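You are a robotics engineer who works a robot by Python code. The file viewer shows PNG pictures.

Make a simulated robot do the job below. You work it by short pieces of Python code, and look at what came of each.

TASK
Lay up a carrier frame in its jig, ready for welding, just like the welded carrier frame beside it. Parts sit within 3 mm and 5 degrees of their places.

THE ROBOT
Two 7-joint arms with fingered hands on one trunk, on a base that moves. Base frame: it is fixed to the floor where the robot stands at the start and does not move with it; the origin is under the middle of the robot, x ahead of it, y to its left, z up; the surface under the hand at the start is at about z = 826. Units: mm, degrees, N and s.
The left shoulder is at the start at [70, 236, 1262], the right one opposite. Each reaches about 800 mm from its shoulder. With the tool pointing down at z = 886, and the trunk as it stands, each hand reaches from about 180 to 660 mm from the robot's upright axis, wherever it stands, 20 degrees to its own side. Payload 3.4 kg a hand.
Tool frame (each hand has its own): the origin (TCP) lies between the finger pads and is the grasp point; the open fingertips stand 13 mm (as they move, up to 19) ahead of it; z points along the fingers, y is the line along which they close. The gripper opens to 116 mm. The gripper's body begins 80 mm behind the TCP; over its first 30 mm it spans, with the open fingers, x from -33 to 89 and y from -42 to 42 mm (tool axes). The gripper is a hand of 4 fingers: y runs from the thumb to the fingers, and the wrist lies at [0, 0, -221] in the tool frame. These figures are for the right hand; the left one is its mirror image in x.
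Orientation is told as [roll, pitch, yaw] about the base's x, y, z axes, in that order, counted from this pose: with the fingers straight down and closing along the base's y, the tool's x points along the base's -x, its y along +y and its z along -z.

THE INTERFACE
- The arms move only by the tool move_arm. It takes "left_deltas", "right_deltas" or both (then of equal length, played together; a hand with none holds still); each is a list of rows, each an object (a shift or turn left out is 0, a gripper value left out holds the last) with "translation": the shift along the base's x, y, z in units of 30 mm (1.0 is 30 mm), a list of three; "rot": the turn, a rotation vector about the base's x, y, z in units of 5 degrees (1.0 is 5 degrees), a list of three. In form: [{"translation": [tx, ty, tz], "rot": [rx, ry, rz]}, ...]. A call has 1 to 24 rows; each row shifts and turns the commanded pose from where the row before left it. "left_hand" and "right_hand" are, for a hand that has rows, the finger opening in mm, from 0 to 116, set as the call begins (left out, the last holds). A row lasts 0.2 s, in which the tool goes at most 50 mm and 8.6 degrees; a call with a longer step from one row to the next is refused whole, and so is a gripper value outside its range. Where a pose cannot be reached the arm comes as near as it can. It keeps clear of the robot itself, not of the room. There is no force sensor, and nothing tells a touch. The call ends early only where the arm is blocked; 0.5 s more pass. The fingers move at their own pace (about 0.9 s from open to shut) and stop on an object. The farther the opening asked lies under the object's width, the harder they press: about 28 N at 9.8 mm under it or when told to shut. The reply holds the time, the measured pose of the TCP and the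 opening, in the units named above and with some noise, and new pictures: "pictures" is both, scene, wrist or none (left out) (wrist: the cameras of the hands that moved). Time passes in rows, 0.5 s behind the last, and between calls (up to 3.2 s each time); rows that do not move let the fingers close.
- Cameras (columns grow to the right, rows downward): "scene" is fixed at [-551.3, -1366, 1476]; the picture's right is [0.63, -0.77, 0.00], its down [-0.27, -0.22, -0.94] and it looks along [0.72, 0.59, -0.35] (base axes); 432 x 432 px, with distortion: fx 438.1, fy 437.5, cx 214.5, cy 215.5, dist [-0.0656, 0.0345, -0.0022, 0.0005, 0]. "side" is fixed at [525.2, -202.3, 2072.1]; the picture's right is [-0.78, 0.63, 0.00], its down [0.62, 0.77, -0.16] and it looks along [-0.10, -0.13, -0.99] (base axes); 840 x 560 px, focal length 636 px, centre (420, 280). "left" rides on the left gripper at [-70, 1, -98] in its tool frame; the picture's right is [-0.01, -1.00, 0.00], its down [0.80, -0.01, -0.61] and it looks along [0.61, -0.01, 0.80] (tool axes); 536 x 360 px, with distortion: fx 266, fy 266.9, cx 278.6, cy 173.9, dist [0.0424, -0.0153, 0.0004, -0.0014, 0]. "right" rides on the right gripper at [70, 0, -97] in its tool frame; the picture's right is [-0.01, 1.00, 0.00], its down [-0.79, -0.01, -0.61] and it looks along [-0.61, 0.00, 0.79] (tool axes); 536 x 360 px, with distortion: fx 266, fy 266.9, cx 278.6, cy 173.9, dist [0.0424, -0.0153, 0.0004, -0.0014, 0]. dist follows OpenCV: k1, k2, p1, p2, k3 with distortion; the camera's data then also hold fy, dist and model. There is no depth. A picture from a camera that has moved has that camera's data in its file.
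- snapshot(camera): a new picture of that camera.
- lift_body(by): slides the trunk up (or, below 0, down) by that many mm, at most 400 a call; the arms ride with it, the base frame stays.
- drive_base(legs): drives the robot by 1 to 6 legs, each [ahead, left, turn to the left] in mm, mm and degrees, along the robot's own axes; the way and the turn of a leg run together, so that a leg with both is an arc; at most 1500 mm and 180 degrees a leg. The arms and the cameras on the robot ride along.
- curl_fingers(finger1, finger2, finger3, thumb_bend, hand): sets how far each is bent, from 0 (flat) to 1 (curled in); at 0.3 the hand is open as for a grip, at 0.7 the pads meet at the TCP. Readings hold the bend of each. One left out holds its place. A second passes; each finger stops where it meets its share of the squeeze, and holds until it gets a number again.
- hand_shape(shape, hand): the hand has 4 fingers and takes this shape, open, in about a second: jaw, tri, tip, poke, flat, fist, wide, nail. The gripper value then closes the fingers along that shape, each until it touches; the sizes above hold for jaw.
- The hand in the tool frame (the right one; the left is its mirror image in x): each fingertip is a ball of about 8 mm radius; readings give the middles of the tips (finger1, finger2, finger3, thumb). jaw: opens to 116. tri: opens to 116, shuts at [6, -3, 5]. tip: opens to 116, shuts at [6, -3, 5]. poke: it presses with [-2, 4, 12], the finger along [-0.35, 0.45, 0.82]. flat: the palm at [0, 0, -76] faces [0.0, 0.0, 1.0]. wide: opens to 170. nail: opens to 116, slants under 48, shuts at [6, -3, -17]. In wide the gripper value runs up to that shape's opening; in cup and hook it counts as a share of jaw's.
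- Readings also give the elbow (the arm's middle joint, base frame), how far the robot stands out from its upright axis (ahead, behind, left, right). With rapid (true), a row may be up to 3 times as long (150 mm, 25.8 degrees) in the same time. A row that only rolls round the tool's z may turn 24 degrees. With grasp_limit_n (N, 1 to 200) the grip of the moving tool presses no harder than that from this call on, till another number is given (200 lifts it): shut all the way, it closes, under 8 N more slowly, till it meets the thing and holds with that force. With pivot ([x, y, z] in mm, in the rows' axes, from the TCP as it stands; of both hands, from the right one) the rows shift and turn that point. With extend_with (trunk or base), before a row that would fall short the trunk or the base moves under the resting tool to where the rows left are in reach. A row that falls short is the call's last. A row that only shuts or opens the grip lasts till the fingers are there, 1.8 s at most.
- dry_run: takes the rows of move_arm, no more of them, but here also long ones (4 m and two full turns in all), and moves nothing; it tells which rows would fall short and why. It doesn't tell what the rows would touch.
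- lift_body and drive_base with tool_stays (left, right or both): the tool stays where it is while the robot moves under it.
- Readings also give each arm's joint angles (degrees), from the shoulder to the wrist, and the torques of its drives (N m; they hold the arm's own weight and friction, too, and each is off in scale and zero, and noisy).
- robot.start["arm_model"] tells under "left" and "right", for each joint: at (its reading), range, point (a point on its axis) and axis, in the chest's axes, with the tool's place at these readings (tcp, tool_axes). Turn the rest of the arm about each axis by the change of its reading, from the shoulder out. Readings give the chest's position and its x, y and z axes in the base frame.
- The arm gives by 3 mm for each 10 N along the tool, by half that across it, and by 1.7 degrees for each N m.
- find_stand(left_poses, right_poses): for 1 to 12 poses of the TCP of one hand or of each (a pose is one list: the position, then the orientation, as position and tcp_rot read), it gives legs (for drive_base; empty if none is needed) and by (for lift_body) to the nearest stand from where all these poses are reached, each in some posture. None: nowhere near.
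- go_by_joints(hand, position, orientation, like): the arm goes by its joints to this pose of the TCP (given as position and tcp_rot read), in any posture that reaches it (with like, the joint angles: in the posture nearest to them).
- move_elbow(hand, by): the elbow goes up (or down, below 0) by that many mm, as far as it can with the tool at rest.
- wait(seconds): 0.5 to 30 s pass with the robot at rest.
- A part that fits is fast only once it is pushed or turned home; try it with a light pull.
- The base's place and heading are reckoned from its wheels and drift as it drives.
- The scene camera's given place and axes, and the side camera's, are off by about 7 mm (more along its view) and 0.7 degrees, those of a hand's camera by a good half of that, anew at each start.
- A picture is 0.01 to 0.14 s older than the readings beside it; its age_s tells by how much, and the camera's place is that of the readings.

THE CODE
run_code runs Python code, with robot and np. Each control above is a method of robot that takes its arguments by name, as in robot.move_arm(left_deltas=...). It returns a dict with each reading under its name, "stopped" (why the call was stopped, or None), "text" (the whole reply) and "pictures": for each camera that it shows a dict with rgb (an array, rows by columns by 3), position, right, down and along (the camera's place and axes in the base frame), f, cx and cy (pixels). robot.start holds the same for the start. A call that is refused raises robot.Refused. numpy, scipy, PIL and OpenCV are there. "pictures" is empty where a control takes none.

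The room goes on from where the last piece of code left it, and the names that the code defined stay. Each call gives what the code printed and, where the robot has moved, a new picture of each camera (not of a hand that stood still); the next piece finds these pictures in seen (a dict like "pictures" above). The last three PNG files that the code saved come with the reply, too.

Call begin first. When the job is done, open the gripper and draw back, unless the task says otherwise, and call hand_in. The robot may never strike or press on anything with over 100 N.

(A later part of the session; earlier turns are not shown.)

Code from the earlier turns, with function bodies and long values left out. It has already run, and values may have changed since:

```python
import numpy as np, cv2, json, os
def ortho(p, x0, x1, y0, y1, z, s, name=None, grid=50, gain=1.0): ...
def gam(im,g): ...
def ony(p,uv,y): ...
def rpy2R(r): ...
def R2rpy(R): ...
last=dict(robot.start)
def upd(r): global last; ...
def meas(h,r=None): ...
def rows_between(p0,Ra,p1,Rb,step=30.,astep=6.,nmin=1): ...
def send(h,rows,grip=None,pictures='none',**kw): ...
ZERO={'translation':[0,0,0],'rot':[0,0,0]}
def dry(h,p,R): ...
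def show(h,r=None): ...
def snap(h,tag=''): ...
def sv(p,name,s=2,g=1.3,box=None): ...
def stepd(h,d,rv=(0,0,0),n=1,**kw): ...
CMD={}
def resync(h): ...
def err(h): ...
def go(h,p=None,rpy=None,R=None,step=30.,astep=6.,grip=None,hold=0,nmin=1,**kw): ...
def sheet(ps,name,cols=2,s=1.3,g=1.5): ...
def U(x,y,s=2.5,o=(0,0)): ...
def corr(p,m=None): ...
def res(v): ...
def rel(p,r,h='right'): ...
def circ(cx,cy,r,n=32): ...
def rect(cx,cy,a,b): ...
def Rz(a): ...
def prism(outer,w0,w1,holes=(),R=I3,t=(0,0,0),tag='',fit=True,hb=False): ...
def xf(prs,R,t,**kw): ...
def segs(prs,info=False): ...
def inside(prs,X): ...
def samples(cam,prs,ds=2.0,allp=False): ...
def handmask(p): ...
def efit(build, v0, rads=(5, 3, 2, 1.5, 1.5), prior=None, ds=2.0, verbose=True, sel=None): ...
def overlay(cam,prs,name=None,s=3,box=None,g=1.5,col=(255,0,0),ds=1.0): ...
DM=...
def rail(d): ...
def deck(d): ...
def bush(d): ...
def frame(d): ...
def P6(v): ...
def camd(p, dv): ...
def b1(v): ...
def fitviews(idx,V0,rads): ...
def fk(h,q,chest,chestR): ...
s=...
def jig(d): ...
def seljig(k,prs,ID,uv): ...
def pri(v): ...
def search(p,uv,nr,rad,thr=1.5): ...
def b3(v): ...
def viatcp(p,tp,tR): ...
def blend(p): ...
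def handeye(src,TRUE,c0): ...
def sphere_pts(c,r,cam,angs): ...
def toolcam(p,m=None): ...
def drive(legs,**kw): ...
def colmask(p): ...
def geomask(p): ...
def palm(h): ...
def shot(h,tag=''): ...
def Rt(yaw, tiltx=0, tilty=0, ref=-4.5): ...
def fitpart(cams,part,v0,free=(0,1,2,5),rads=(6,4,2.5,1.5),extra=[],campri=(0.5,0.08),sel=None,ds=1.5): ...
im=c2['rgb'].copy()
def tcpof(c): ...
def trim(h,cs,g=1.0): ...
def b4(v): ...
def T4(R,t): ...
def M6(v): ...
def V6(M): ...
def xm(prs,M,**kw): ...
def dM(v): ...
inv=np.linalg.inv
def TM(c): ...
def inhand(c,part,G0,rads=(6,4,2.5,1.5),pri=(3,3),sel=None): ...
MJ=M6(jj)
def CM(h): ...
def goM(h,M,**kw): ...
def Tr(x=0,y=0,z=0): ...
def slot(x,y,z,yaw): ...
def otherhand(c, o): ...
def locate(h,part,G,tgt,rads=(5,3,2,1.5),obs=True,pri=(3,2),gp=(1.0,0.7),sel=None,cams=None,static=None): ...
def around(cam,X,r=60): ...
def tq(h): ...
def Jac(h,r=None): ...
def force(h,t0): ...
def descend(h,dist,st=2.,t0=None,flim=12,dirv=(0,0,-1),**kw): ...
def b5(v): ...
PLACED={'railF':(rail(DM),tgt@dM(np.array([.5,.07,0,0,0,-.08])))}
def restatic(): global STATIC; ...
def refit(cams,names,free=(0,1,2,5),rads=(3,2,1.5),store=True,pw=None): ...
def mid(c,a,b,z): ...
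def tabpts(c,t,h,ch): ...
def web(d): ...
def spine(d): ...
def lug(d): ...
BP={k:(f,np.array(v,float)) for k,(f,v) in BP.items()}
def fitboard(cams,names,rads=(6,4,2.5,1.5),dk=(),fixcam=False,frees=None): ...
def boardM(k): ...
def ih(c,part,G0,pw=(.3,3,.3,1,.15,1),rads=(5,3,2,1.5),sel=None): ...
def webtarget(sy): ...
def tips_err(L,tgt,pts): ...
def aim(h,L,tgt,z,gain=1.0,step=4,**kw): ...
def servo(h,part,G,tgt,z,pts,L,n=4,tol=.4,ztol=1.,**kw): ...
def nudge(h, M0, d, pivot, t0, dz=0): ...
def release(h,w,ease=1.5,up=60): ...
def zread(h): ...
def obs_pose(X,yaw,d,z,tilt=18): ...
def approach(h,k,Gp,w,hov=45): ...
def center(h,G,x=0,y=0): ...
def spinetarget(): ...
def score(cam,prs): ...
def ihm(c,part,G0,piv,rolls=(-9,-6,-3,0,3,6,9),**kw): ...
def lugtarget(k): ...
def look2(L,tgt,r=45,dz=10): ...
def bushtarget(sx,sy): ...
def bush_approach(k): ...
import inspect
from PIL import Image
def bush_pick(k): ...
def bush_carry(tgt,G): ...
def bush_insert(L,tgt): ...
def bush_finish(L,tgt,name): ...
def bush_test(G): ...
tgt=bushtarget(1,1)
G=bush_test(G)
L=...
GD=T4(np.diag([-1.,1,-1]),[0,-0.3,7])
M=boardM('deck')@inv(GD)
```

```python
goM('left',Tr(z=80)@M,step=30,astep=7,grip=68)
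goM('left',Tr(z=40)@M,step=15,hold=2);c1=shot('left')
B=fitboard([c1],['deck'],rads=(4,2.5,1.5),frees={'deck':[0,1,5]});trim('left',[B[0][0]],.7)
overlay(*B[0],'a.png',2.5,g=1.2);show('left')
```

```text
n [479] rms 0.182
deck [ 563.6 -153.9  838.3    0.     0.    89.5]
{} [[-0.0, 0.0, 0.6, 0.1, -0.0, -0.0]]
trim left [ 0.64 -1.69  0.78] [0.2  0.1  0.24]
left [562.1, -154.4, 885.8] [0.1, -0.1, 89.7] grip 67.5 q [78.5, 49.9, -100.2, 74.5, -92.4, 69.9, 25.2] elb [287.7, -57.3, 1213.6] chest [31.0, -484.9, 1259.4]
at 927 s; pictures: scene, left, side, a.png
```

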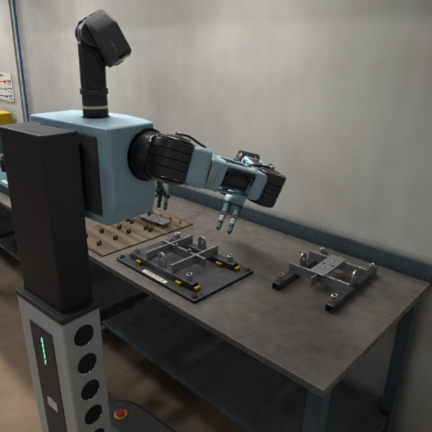

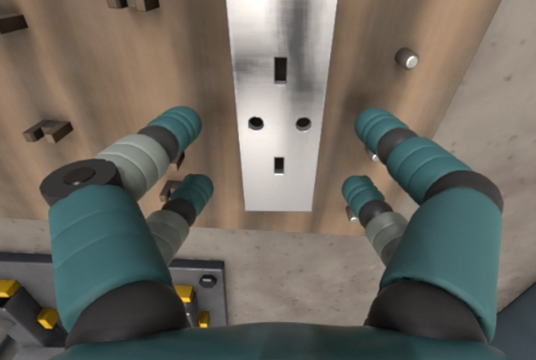

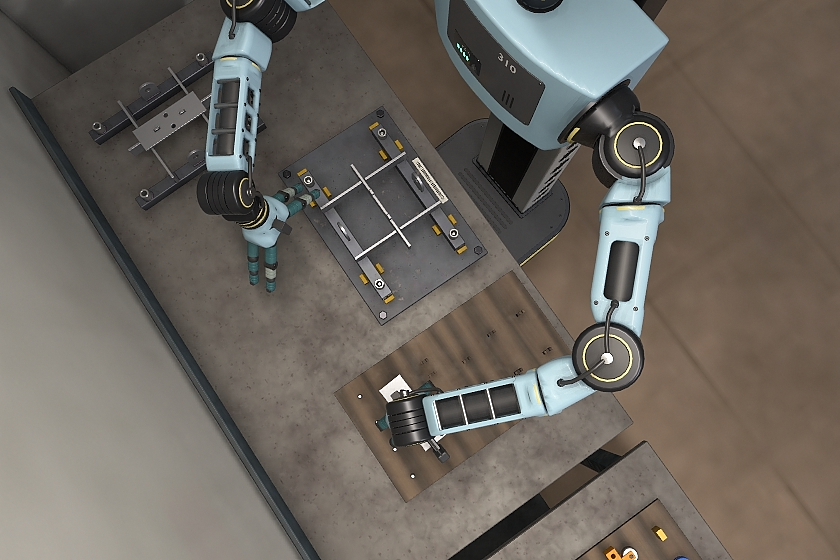

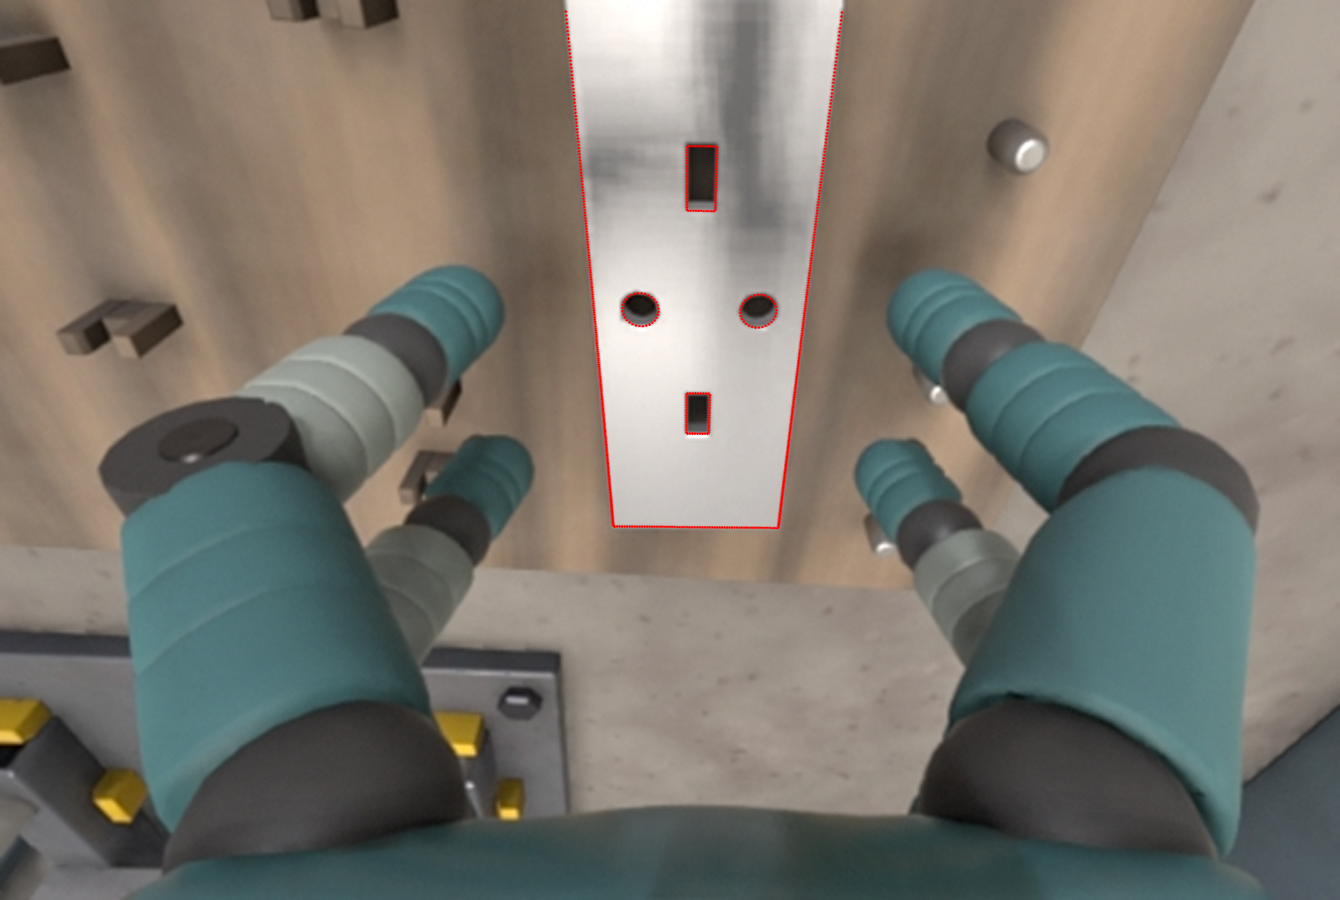

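```python
M=boardM('deck')@inv(GD)
goM('left',Tr(z=8)@M,step=10,grip=64);t0=tq('left');descend('left',8,2,t0,flim=6)
c2=shot('left');show('left');print(last['left_fingertips'])
G=ih(c2,deck(DM),inv(TM(c2))@boardM('deck'),pw=(3,3,3,1,1,1))
overlay(toolcam(c2['raw']),xm(deck(DM),G),'a.png',2.5,g=1.2)
```

```text
2.0 F [0.4 0.1 0.2] e [-1.1 -0.9  1.7]
  4.0 F [ 0.4  0.5 -0.6] e [-0.5  0.9 -0.1]
  6.0 F [ 0.1  0.2 -0. ] e [ 1.3 -0.7 -0.4]
  8.0 F [0.  0.3 0.8] e [-0.8  0.7  0.3]
left [562.5, -153.3, 845.6] [0.0, 0.3, 89.7] grip 63.6 q [73.9, 46.6, -100.3, 68.5, -92.4, 65.2, 22.9] elb [297.7, -70.0, 1198.1] chest [31.0, -485.0, 1259.4]
[[-19.5, 40.2, 5.5], [19.4, 40.6, 5.3], [19.0, -40.3, 5.4], [-18.7, -40.2, 5.0]]
in hand [-2.0000e-01  6.5000e-01  7.2200e+00  1.7992e+02 -3.0000e-02 -1.7978e+02] d [ 0.96  1.37 -0.08 -0.09  0.39 -0.08]
at 931 s; pictures: scene, left, side, a.png
```

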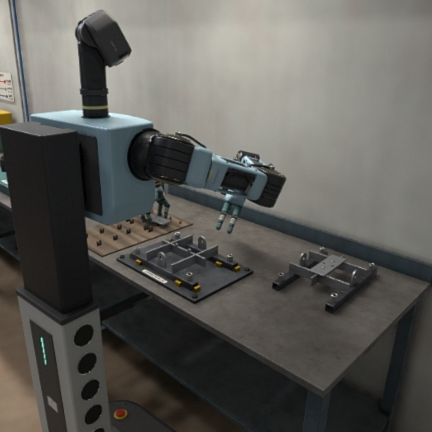

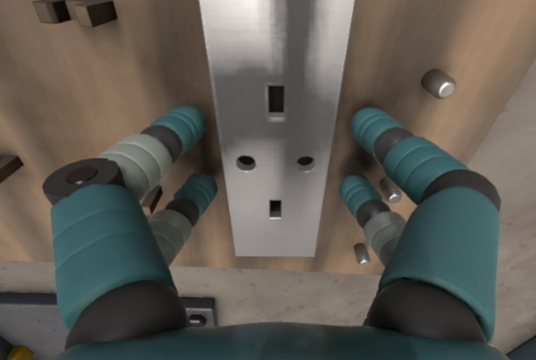

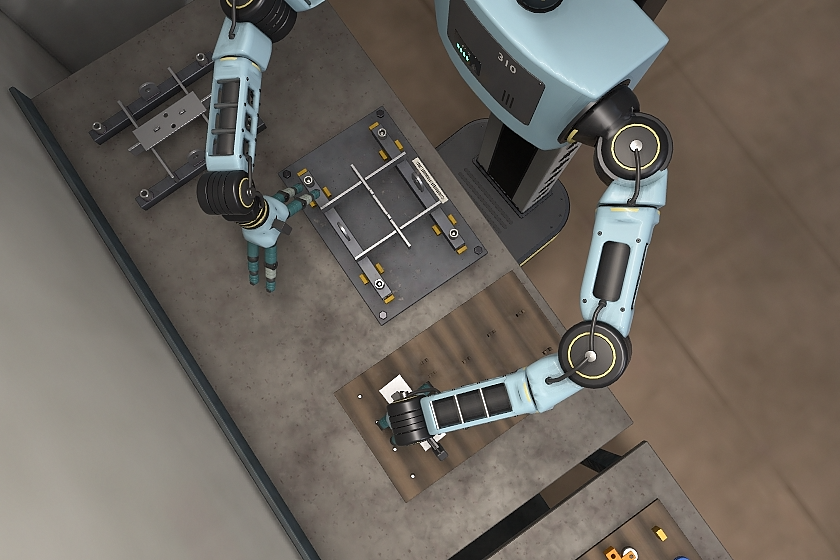

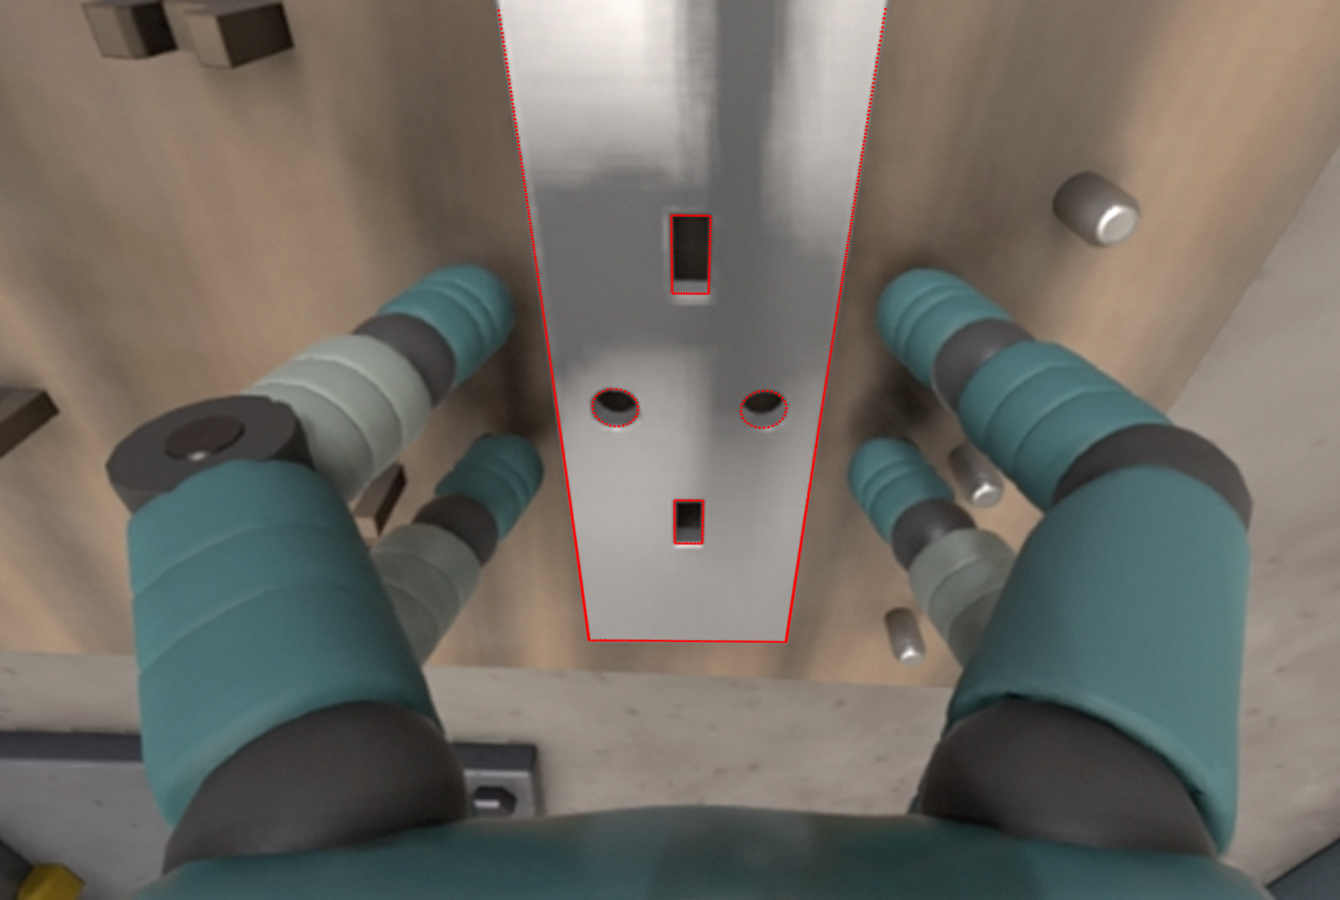

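```python
center('left',G,0,-0.3)
send('left',[ZERO]*3,grip=55)
send('left',[ZERO]*7,grip=0,grasp_limit_n=14)
c2=shot('left');print(last['left_fingertips'],last['left_grip_width']);G=ih(c2,deck(DM),G,pw=(3,3,3,3,3,3))
go('left',CMD['left'][0]+[0,0,5],step=2,hold=6)
c2=shot('left');print(last['left_fingertips'],last['left_grip_width']);G=ih(c2,deck(DM),G,pw=(3,3,3,3,3,3))
overlay(toolcam(c2['raw']),xm(deck(DM),G),'a.png',2.5,g=1.2)
```

```text
[[-19.0, 30.1, 5.8], [18.9, 30.2, 4.9], [19.0, -30.1, 5.1], [-19.3, -29.4, 4.7]] 44.5
in hand [ 4.0000e-02 -1.9000e-01  6.9200e+00  1.7991e+02 -7.0000e-02 -1.7987e+02] d [-0.23 -0.84  0.29 -0.01  0.04  0.09]
[[-19.0, 30.1, 5.8], [18.9, 30.2, 4.9], [19.0, -30.1, 5.1], [-19.3, -29.4, 4.7]] 44.5
in hand [ 3.0000e-02 -1.8000e-01  7.0500e+00  1.7979e+02  2.0000e-02 -1.7990e+02] d [ 0.01  0.01 -0.13 -0.12 -0.09  0.03]
at 937 s; pictures: scene, left, side, a.png
```

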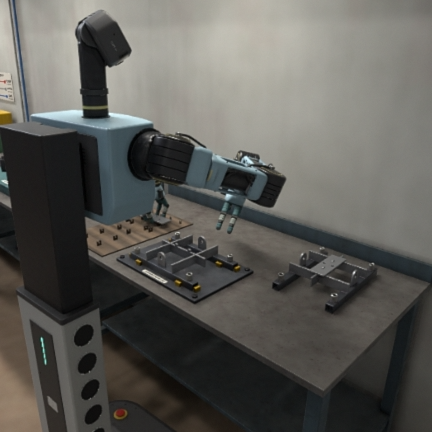

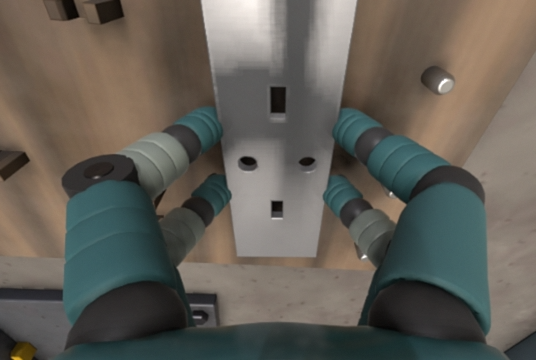

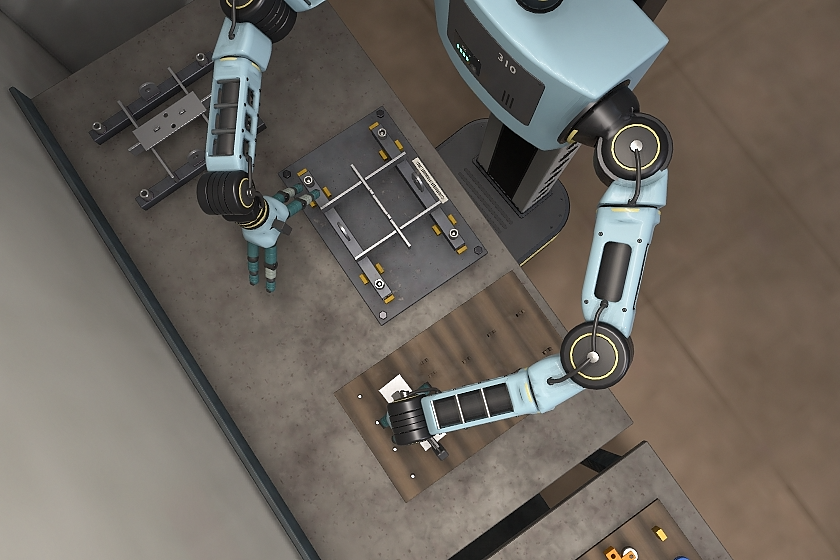

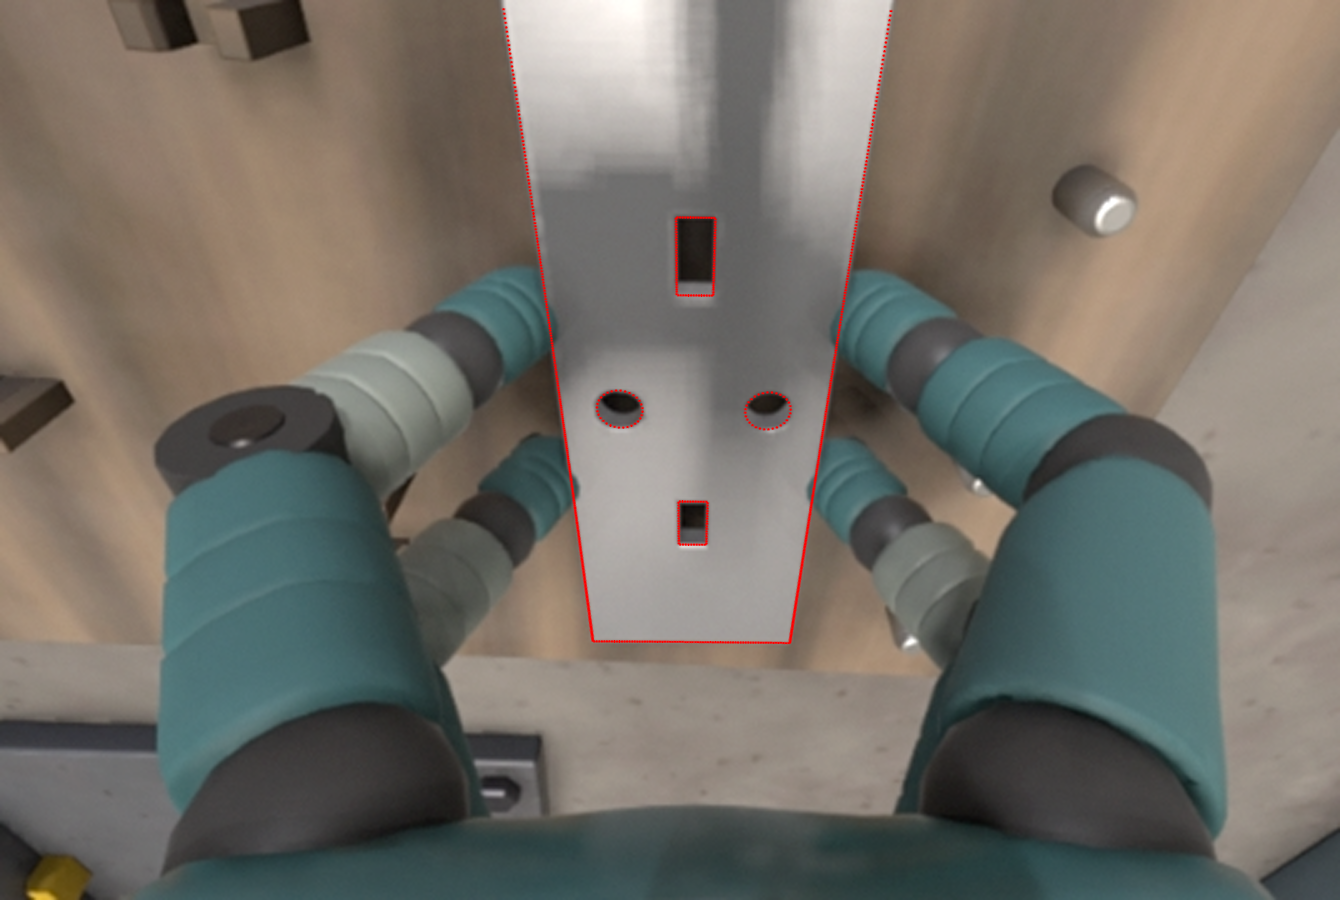

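```python
del BP['deck']
go('left',CMD['left'][0]+[0,0,15],step=6);go('left',np.r_[CMD['left'][0][:2],940],step=15)
p,R=obs_pose(MJ[:3,3],137,170,925,15);print(p,dry('right',p,R))
go('right',p+[0,0,10],R=R,step=25);go('right',p,hold=2)
cr=shot('right');B=refit([cr],['spine','webR','webL'],[0,1,5],store=False)
overlay(*B[0],'c.png',2.5,g=1.6)
tgt=PLACED['spine'][1].copy()
Mh=Tr(z=20)@tgt@inv(G);print(V6(Mh).round(1))
go('left',np.r_[Mh[:2,3],940],R=Mh[:3,:3],step=25);goM('left',Mh,step=10,hold=2);show('left')
c2=shot('left');G=ih(c2,deck(DM),G,pw=(3,3,3,3,3,3))
L=locate('left',deck(DM),G,tgt);G=L['G']
PTD=[(-30,0,0),(30,0,0)];print(tips_err(L,tgt,PTD))
overlay(*L['B'][0],'a.png',2.5,g=1.3);overlay(*L['B'][1],'b.png',5,around(L['B'][1][0],tgt[:3,3],100),g=1.6)
```

```text
[ 486.33540698 -615.79612564  925.        ] every row is in reach
right fingertips at the last pose, as now bent (base frame): [[438.0, -701.0, 933.0], [411.0, -676.0, 943.0], [540.0, -536.0, 943.0], [565.0, -561.0, 933.0]]
n [3094] rms 0.240
spine [-2.300e-01 -6.000e-02  5.500e+01  0.000e+00  0.000e+00  9.044e+01]
webR [ -0.36 -59.97  25.     0.     0.     0.34]
webL [-0.34 60.36 25.    0.    0.   -0.09]
cams [[-0.3, 2.2, -2.2, -0.1, 0.1, -0.2]]
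[ 361.3 -499.6  913.1  179.8   -0.   -94. ]
left [361.8, -498.5, 911.0] [0.3, 0.2, 85.7] grip 44.4 q [78.3, 16.3, -102.2, 109.1, -105.8, 79.2, 91.1] elb [361.4, -199.2, 1197.0] chest [31.3, -487.1, 1258.0]
in hand [-1.0000e-01 -1.7000e-01  6.9000e+00 -1.7992e+02 -0.0000e+00 -1.7998e+02] d [0.13 0.01 0.16 0.29 0.03 0.08]
n [1647, 2767] rms 0.262
part - target (jig axes) [-0.44  2.68 18.79 -0.26  0.48 -0.22] | dG [ 0.05 -0.01  0.07  0.07 -0.04  0.01] | cams [[-0.5, 1.6, -0.0, -0.1, 0.0, -0.1], [-1.8, 1.8, -2.7, -0.2, 0.2, -0.1]]
[[-0.56, 2.68, 18.93], [-0.33, 2.68, 18.66]]
at 949 s; pictures: scene, right, left, side, c.png, a.png, b.png
```

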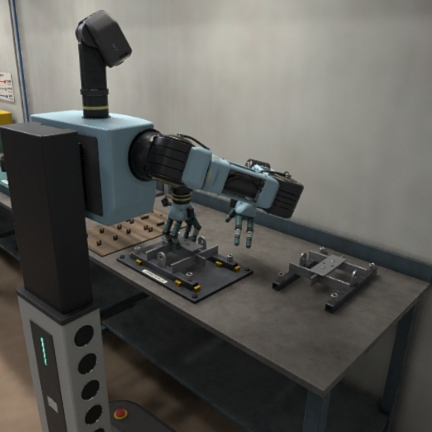

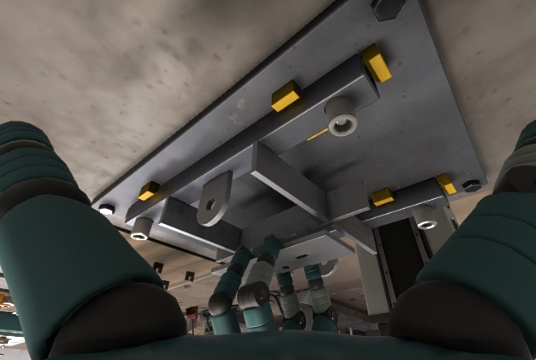

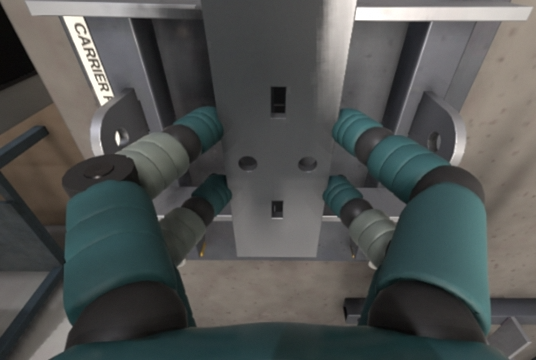

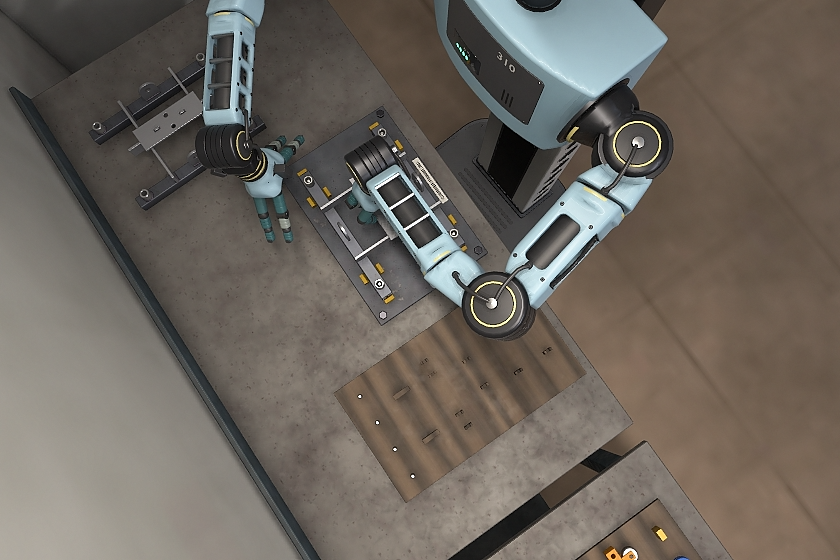

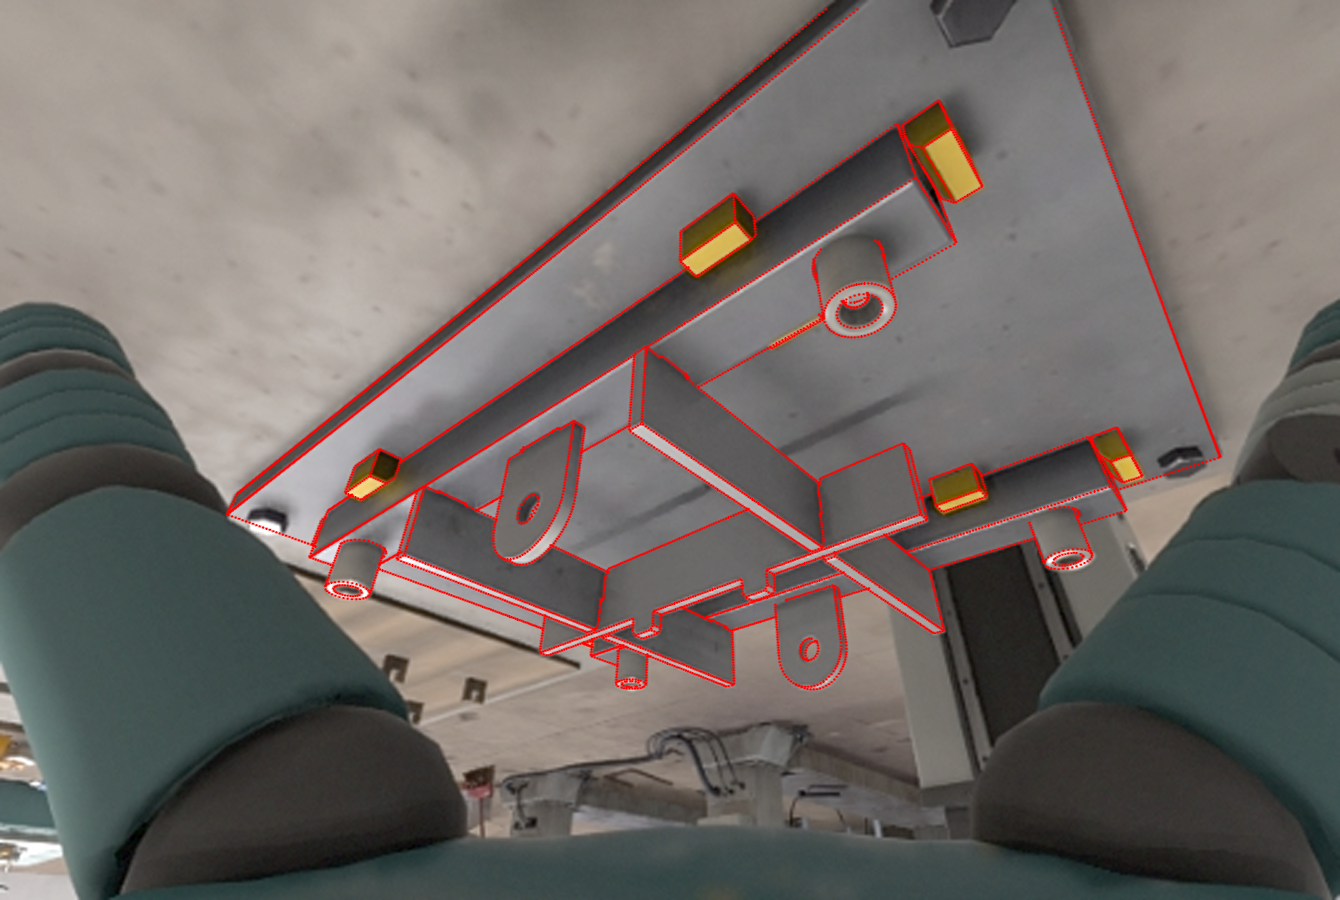

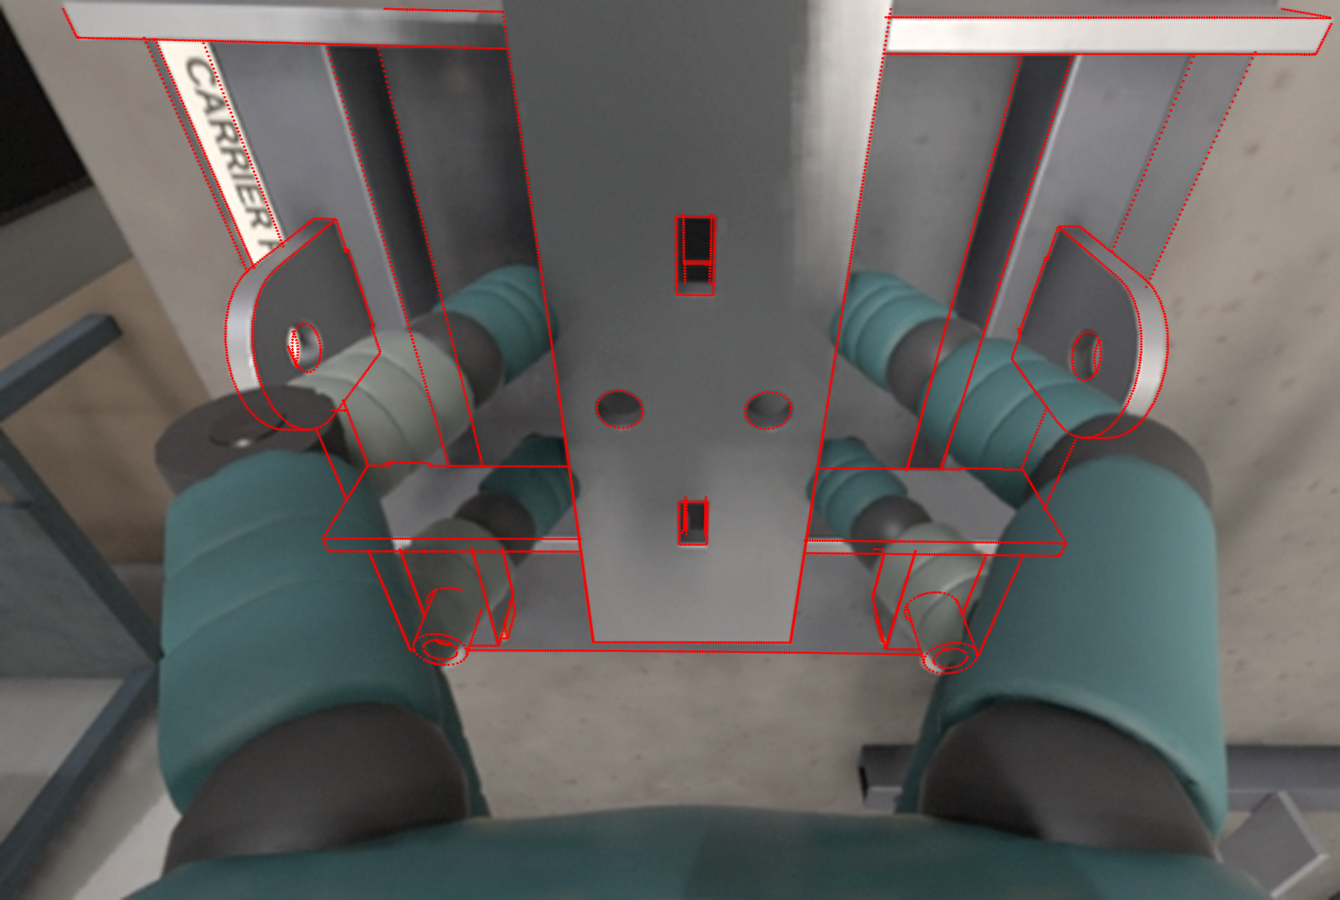

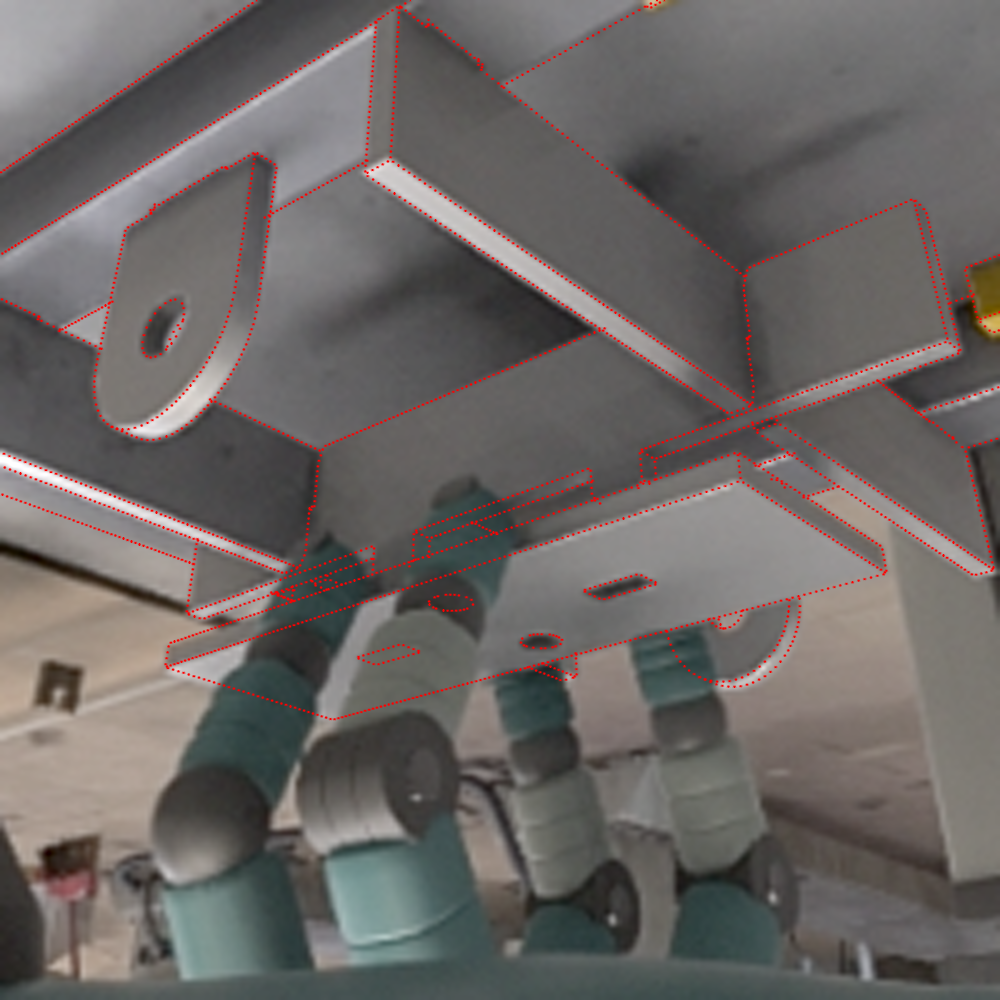

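```python
tgt=slot(-0.4,0.05,55,90.3)
L,G=servo('left',deck(DM),G,tgt,11,PTD,L,n=5,tol=.35)
overlay(*L['B'][0],'a.png',6,(200,60,360,240),g=1.6);overlay(*L['B'][1],'b.png',5,around(L['B'][1][0],tgt[:3,3],100),g=1.6)
```

```text
n [1623, 2662] rms 0.259
part - target (jig axes) [-0.57  0.74 11.98  0.05  0.17  0.22] | dG [ 0.11 -0.01  0.08  0.    0.    0.01] | cams [[-0.7, 1.6, -0.7, -0.2, -0.0, -0.1], [-1.9, 1.7, -2.7, -0.2, 0.2, -0.1]]
   tips [[-0.45, 0.74, 11.95], [-0.68, 0.73, 12.01]]
n [1532, 2628] rms 0.247
part - target (jig axes) [ 0.6  -0.2  10.4   0.1  -0.45  0.07] | dG [ 0.03 -0.    0.02 -0.03  0.01 -0.  ] | cams [[-0.8, 1.9, -1.0, -0.1, -0.0, -0.2], [-1.9, 1.7, -2.7, -0.2, 0.2, -0.1]]
   tips [[0.64, -0.2, 10.35], [0.56, -0.2, 10.44]]
n [1539, 2643] rms 0.251
part - target (jig axes) [-0.71 -0.2  11.08 -0.25 -0.04  0.11] | dG [-0.03 -0.   -0.04  0.03 -0.    0.01] | cams [[-0.2, 1.7, -0.5, -0.2, -0.0, -0.3], [-1.9, 1.7, -2.6, -0.2, 0.2, -0.1]]
   tips [[-0.66, -0.2, 11.21], [-0.77, -0.2, 10.95]]
n [1533, 2644] rms 0.253
part - target (jig axes) [ 6.000e-02 -0.000e+00  1.081e+01 -2.600e-01 -1.000e-02  4.000e-02] | dG [ 0.    0.    0.02 -0.1   0.01 -0.01] | cams [[0.5, 1.7, -0.6, -0.1, 0.1, -0.3], [-1.9, 1.7, -2.6, -0.2, 0.2, -0.1]]
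   tips [[0.08, -0.0, 10.94], [0.04, -0.0, 10.67]]
at 956 s; pictures: scene, left, side, a.png, b.png
```

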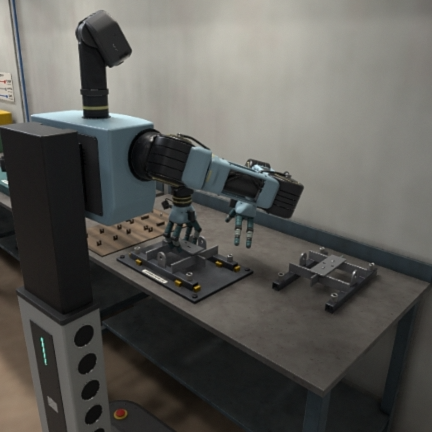

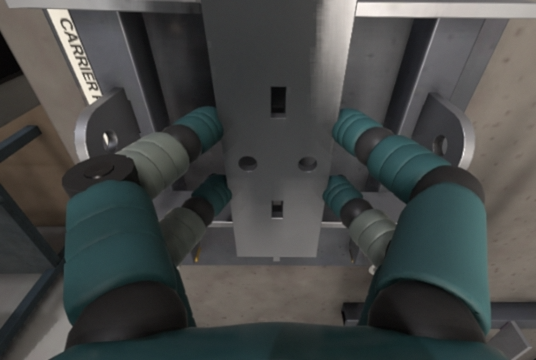

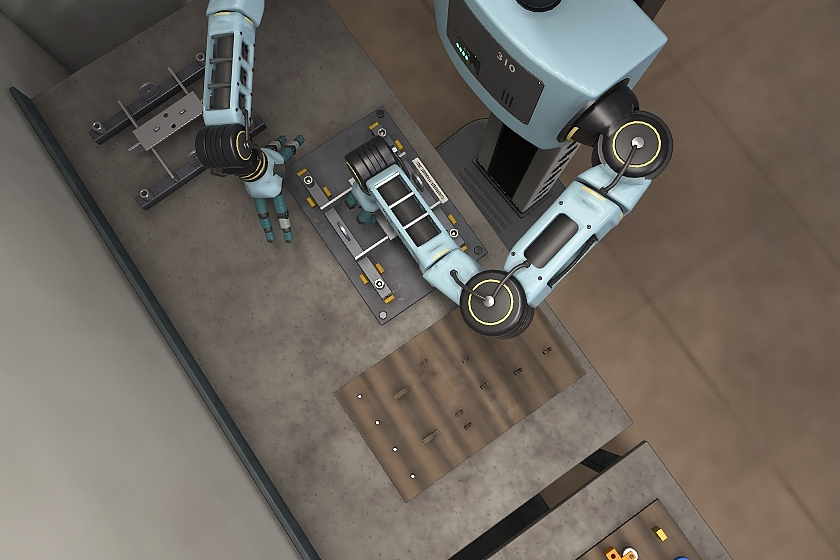

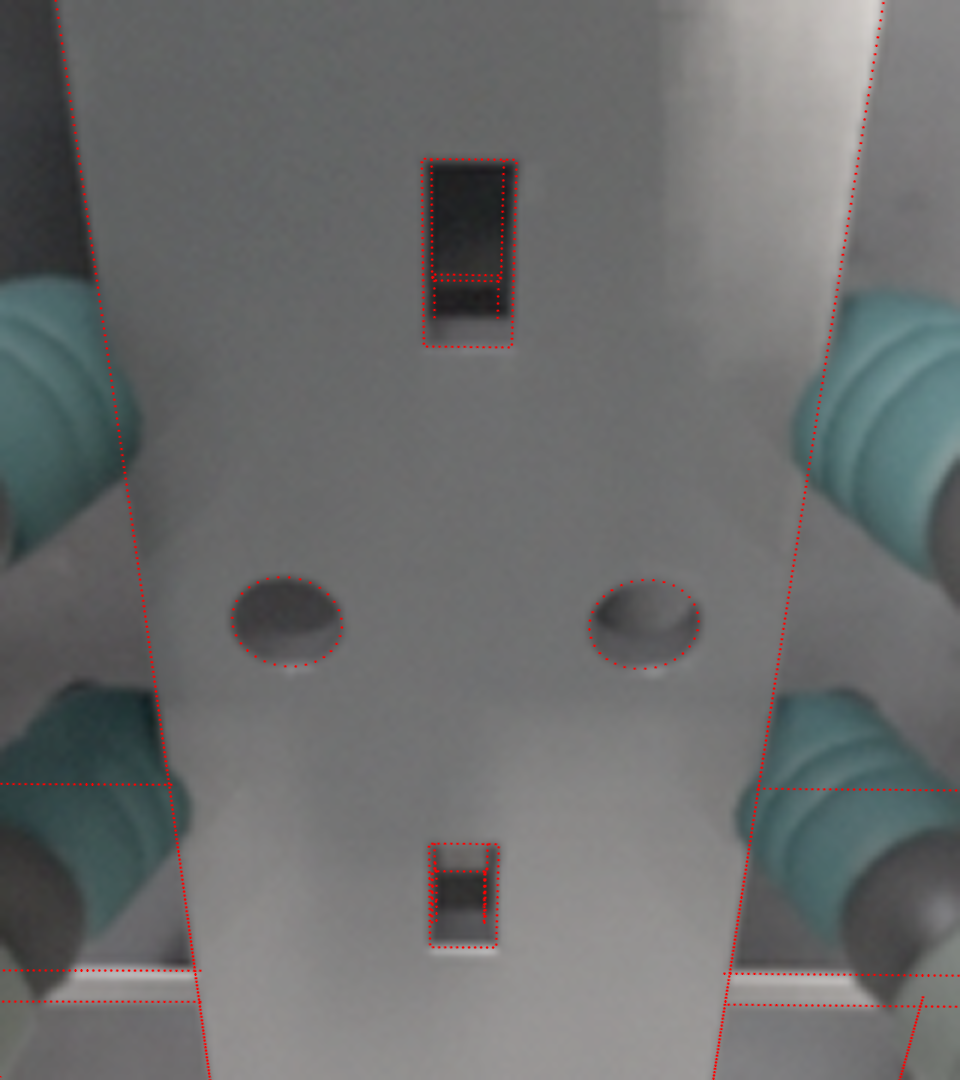

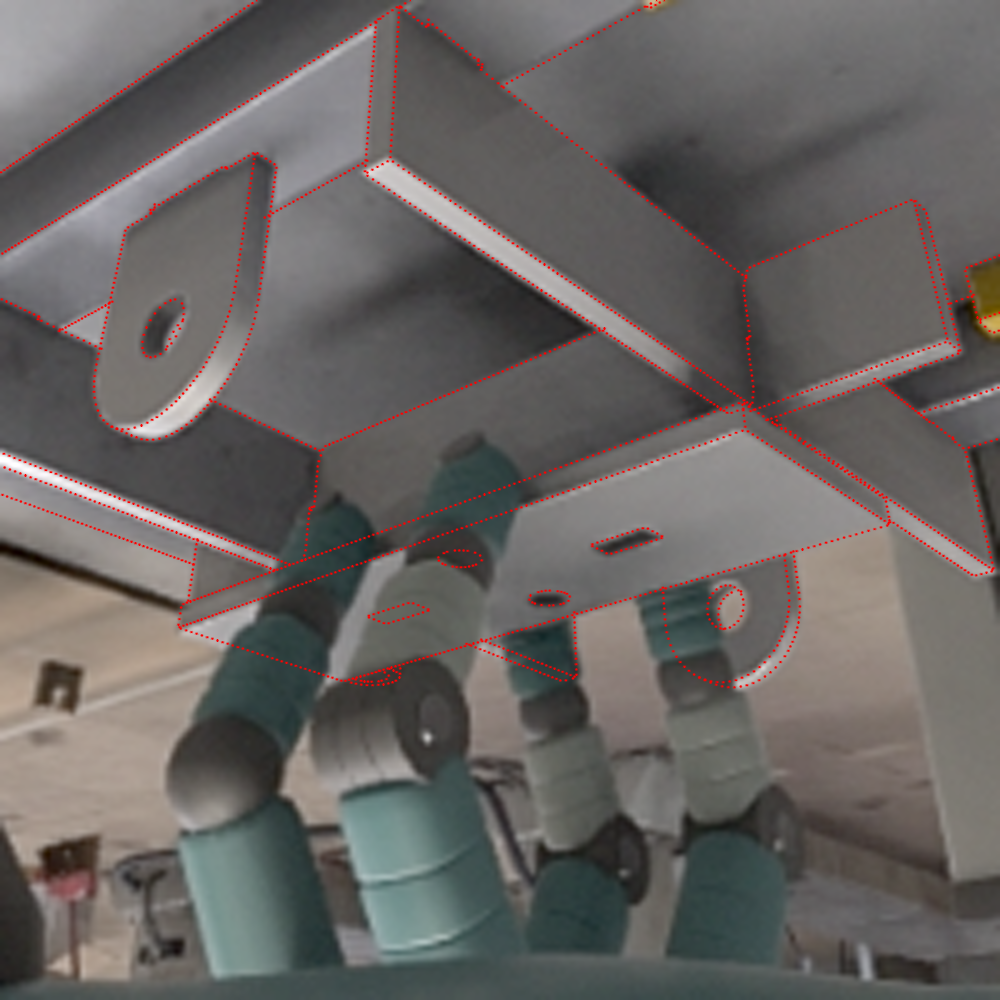

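```python
t0=tq('left')
d=descend('left',7,1,t0,flim=4)
L=locate('left',deck(DM),G,tgt,rads=(3,2,1.5));G=L['G'];print(tips_err(L,tgt,PTD),V6(G).round(1))
overlay(*L['B'][0],'a.png',6,(200,60,360,240),g=1.6);overlay(*L['B'][1],'b.png',5,around(L['B'][1][0],tgt[:3,3],100),g=1.6)
```

```text
1.0 F [-0.2  0.3  1. ] e [ 1.   1.3 -1.8]
  2.0 F [-0.2  0.   1.4] e [ 1.1  1.3 -0.1]
  3.0 F [-0.4  0.7  2.3] e [ 0.1  1.7 -0.6]
  4.0 F [-0.6  0.2  1.6] e [0.1 1.5 0.4]
  5.0 F [-0.2  0.2  1.1] e [-0.   0.6 -0.7]
  6.0 F [-0.3  0.3  2.7] e [ 0.1  1.7 -0.7]
  7.0 F [-0.1  0.5  1.2] e [0.1 1.6 0.1]
n [1655, 2590] rms 0.259
part - target (jig axes) [ 0.19  0.01  4.52 -0.3   0.03  0.19] | dG [-0.   -0.   -0.01  0.06  0.01 -0.01] | cams [[-0.2, 1.1, 0.0, -0.1, 0.1, -0.2], [-1.9, 1.8, -2.6, -0.2, 0.2, -0.1]]
[[0.29, 0.01, 4.68], [0.1, 0.01, 4.36]] [  -0.3   -0.2    6.8 -179.9    0.  -180. ]
at 960 s; pictures: scene, left, side, a.png, b.png
```

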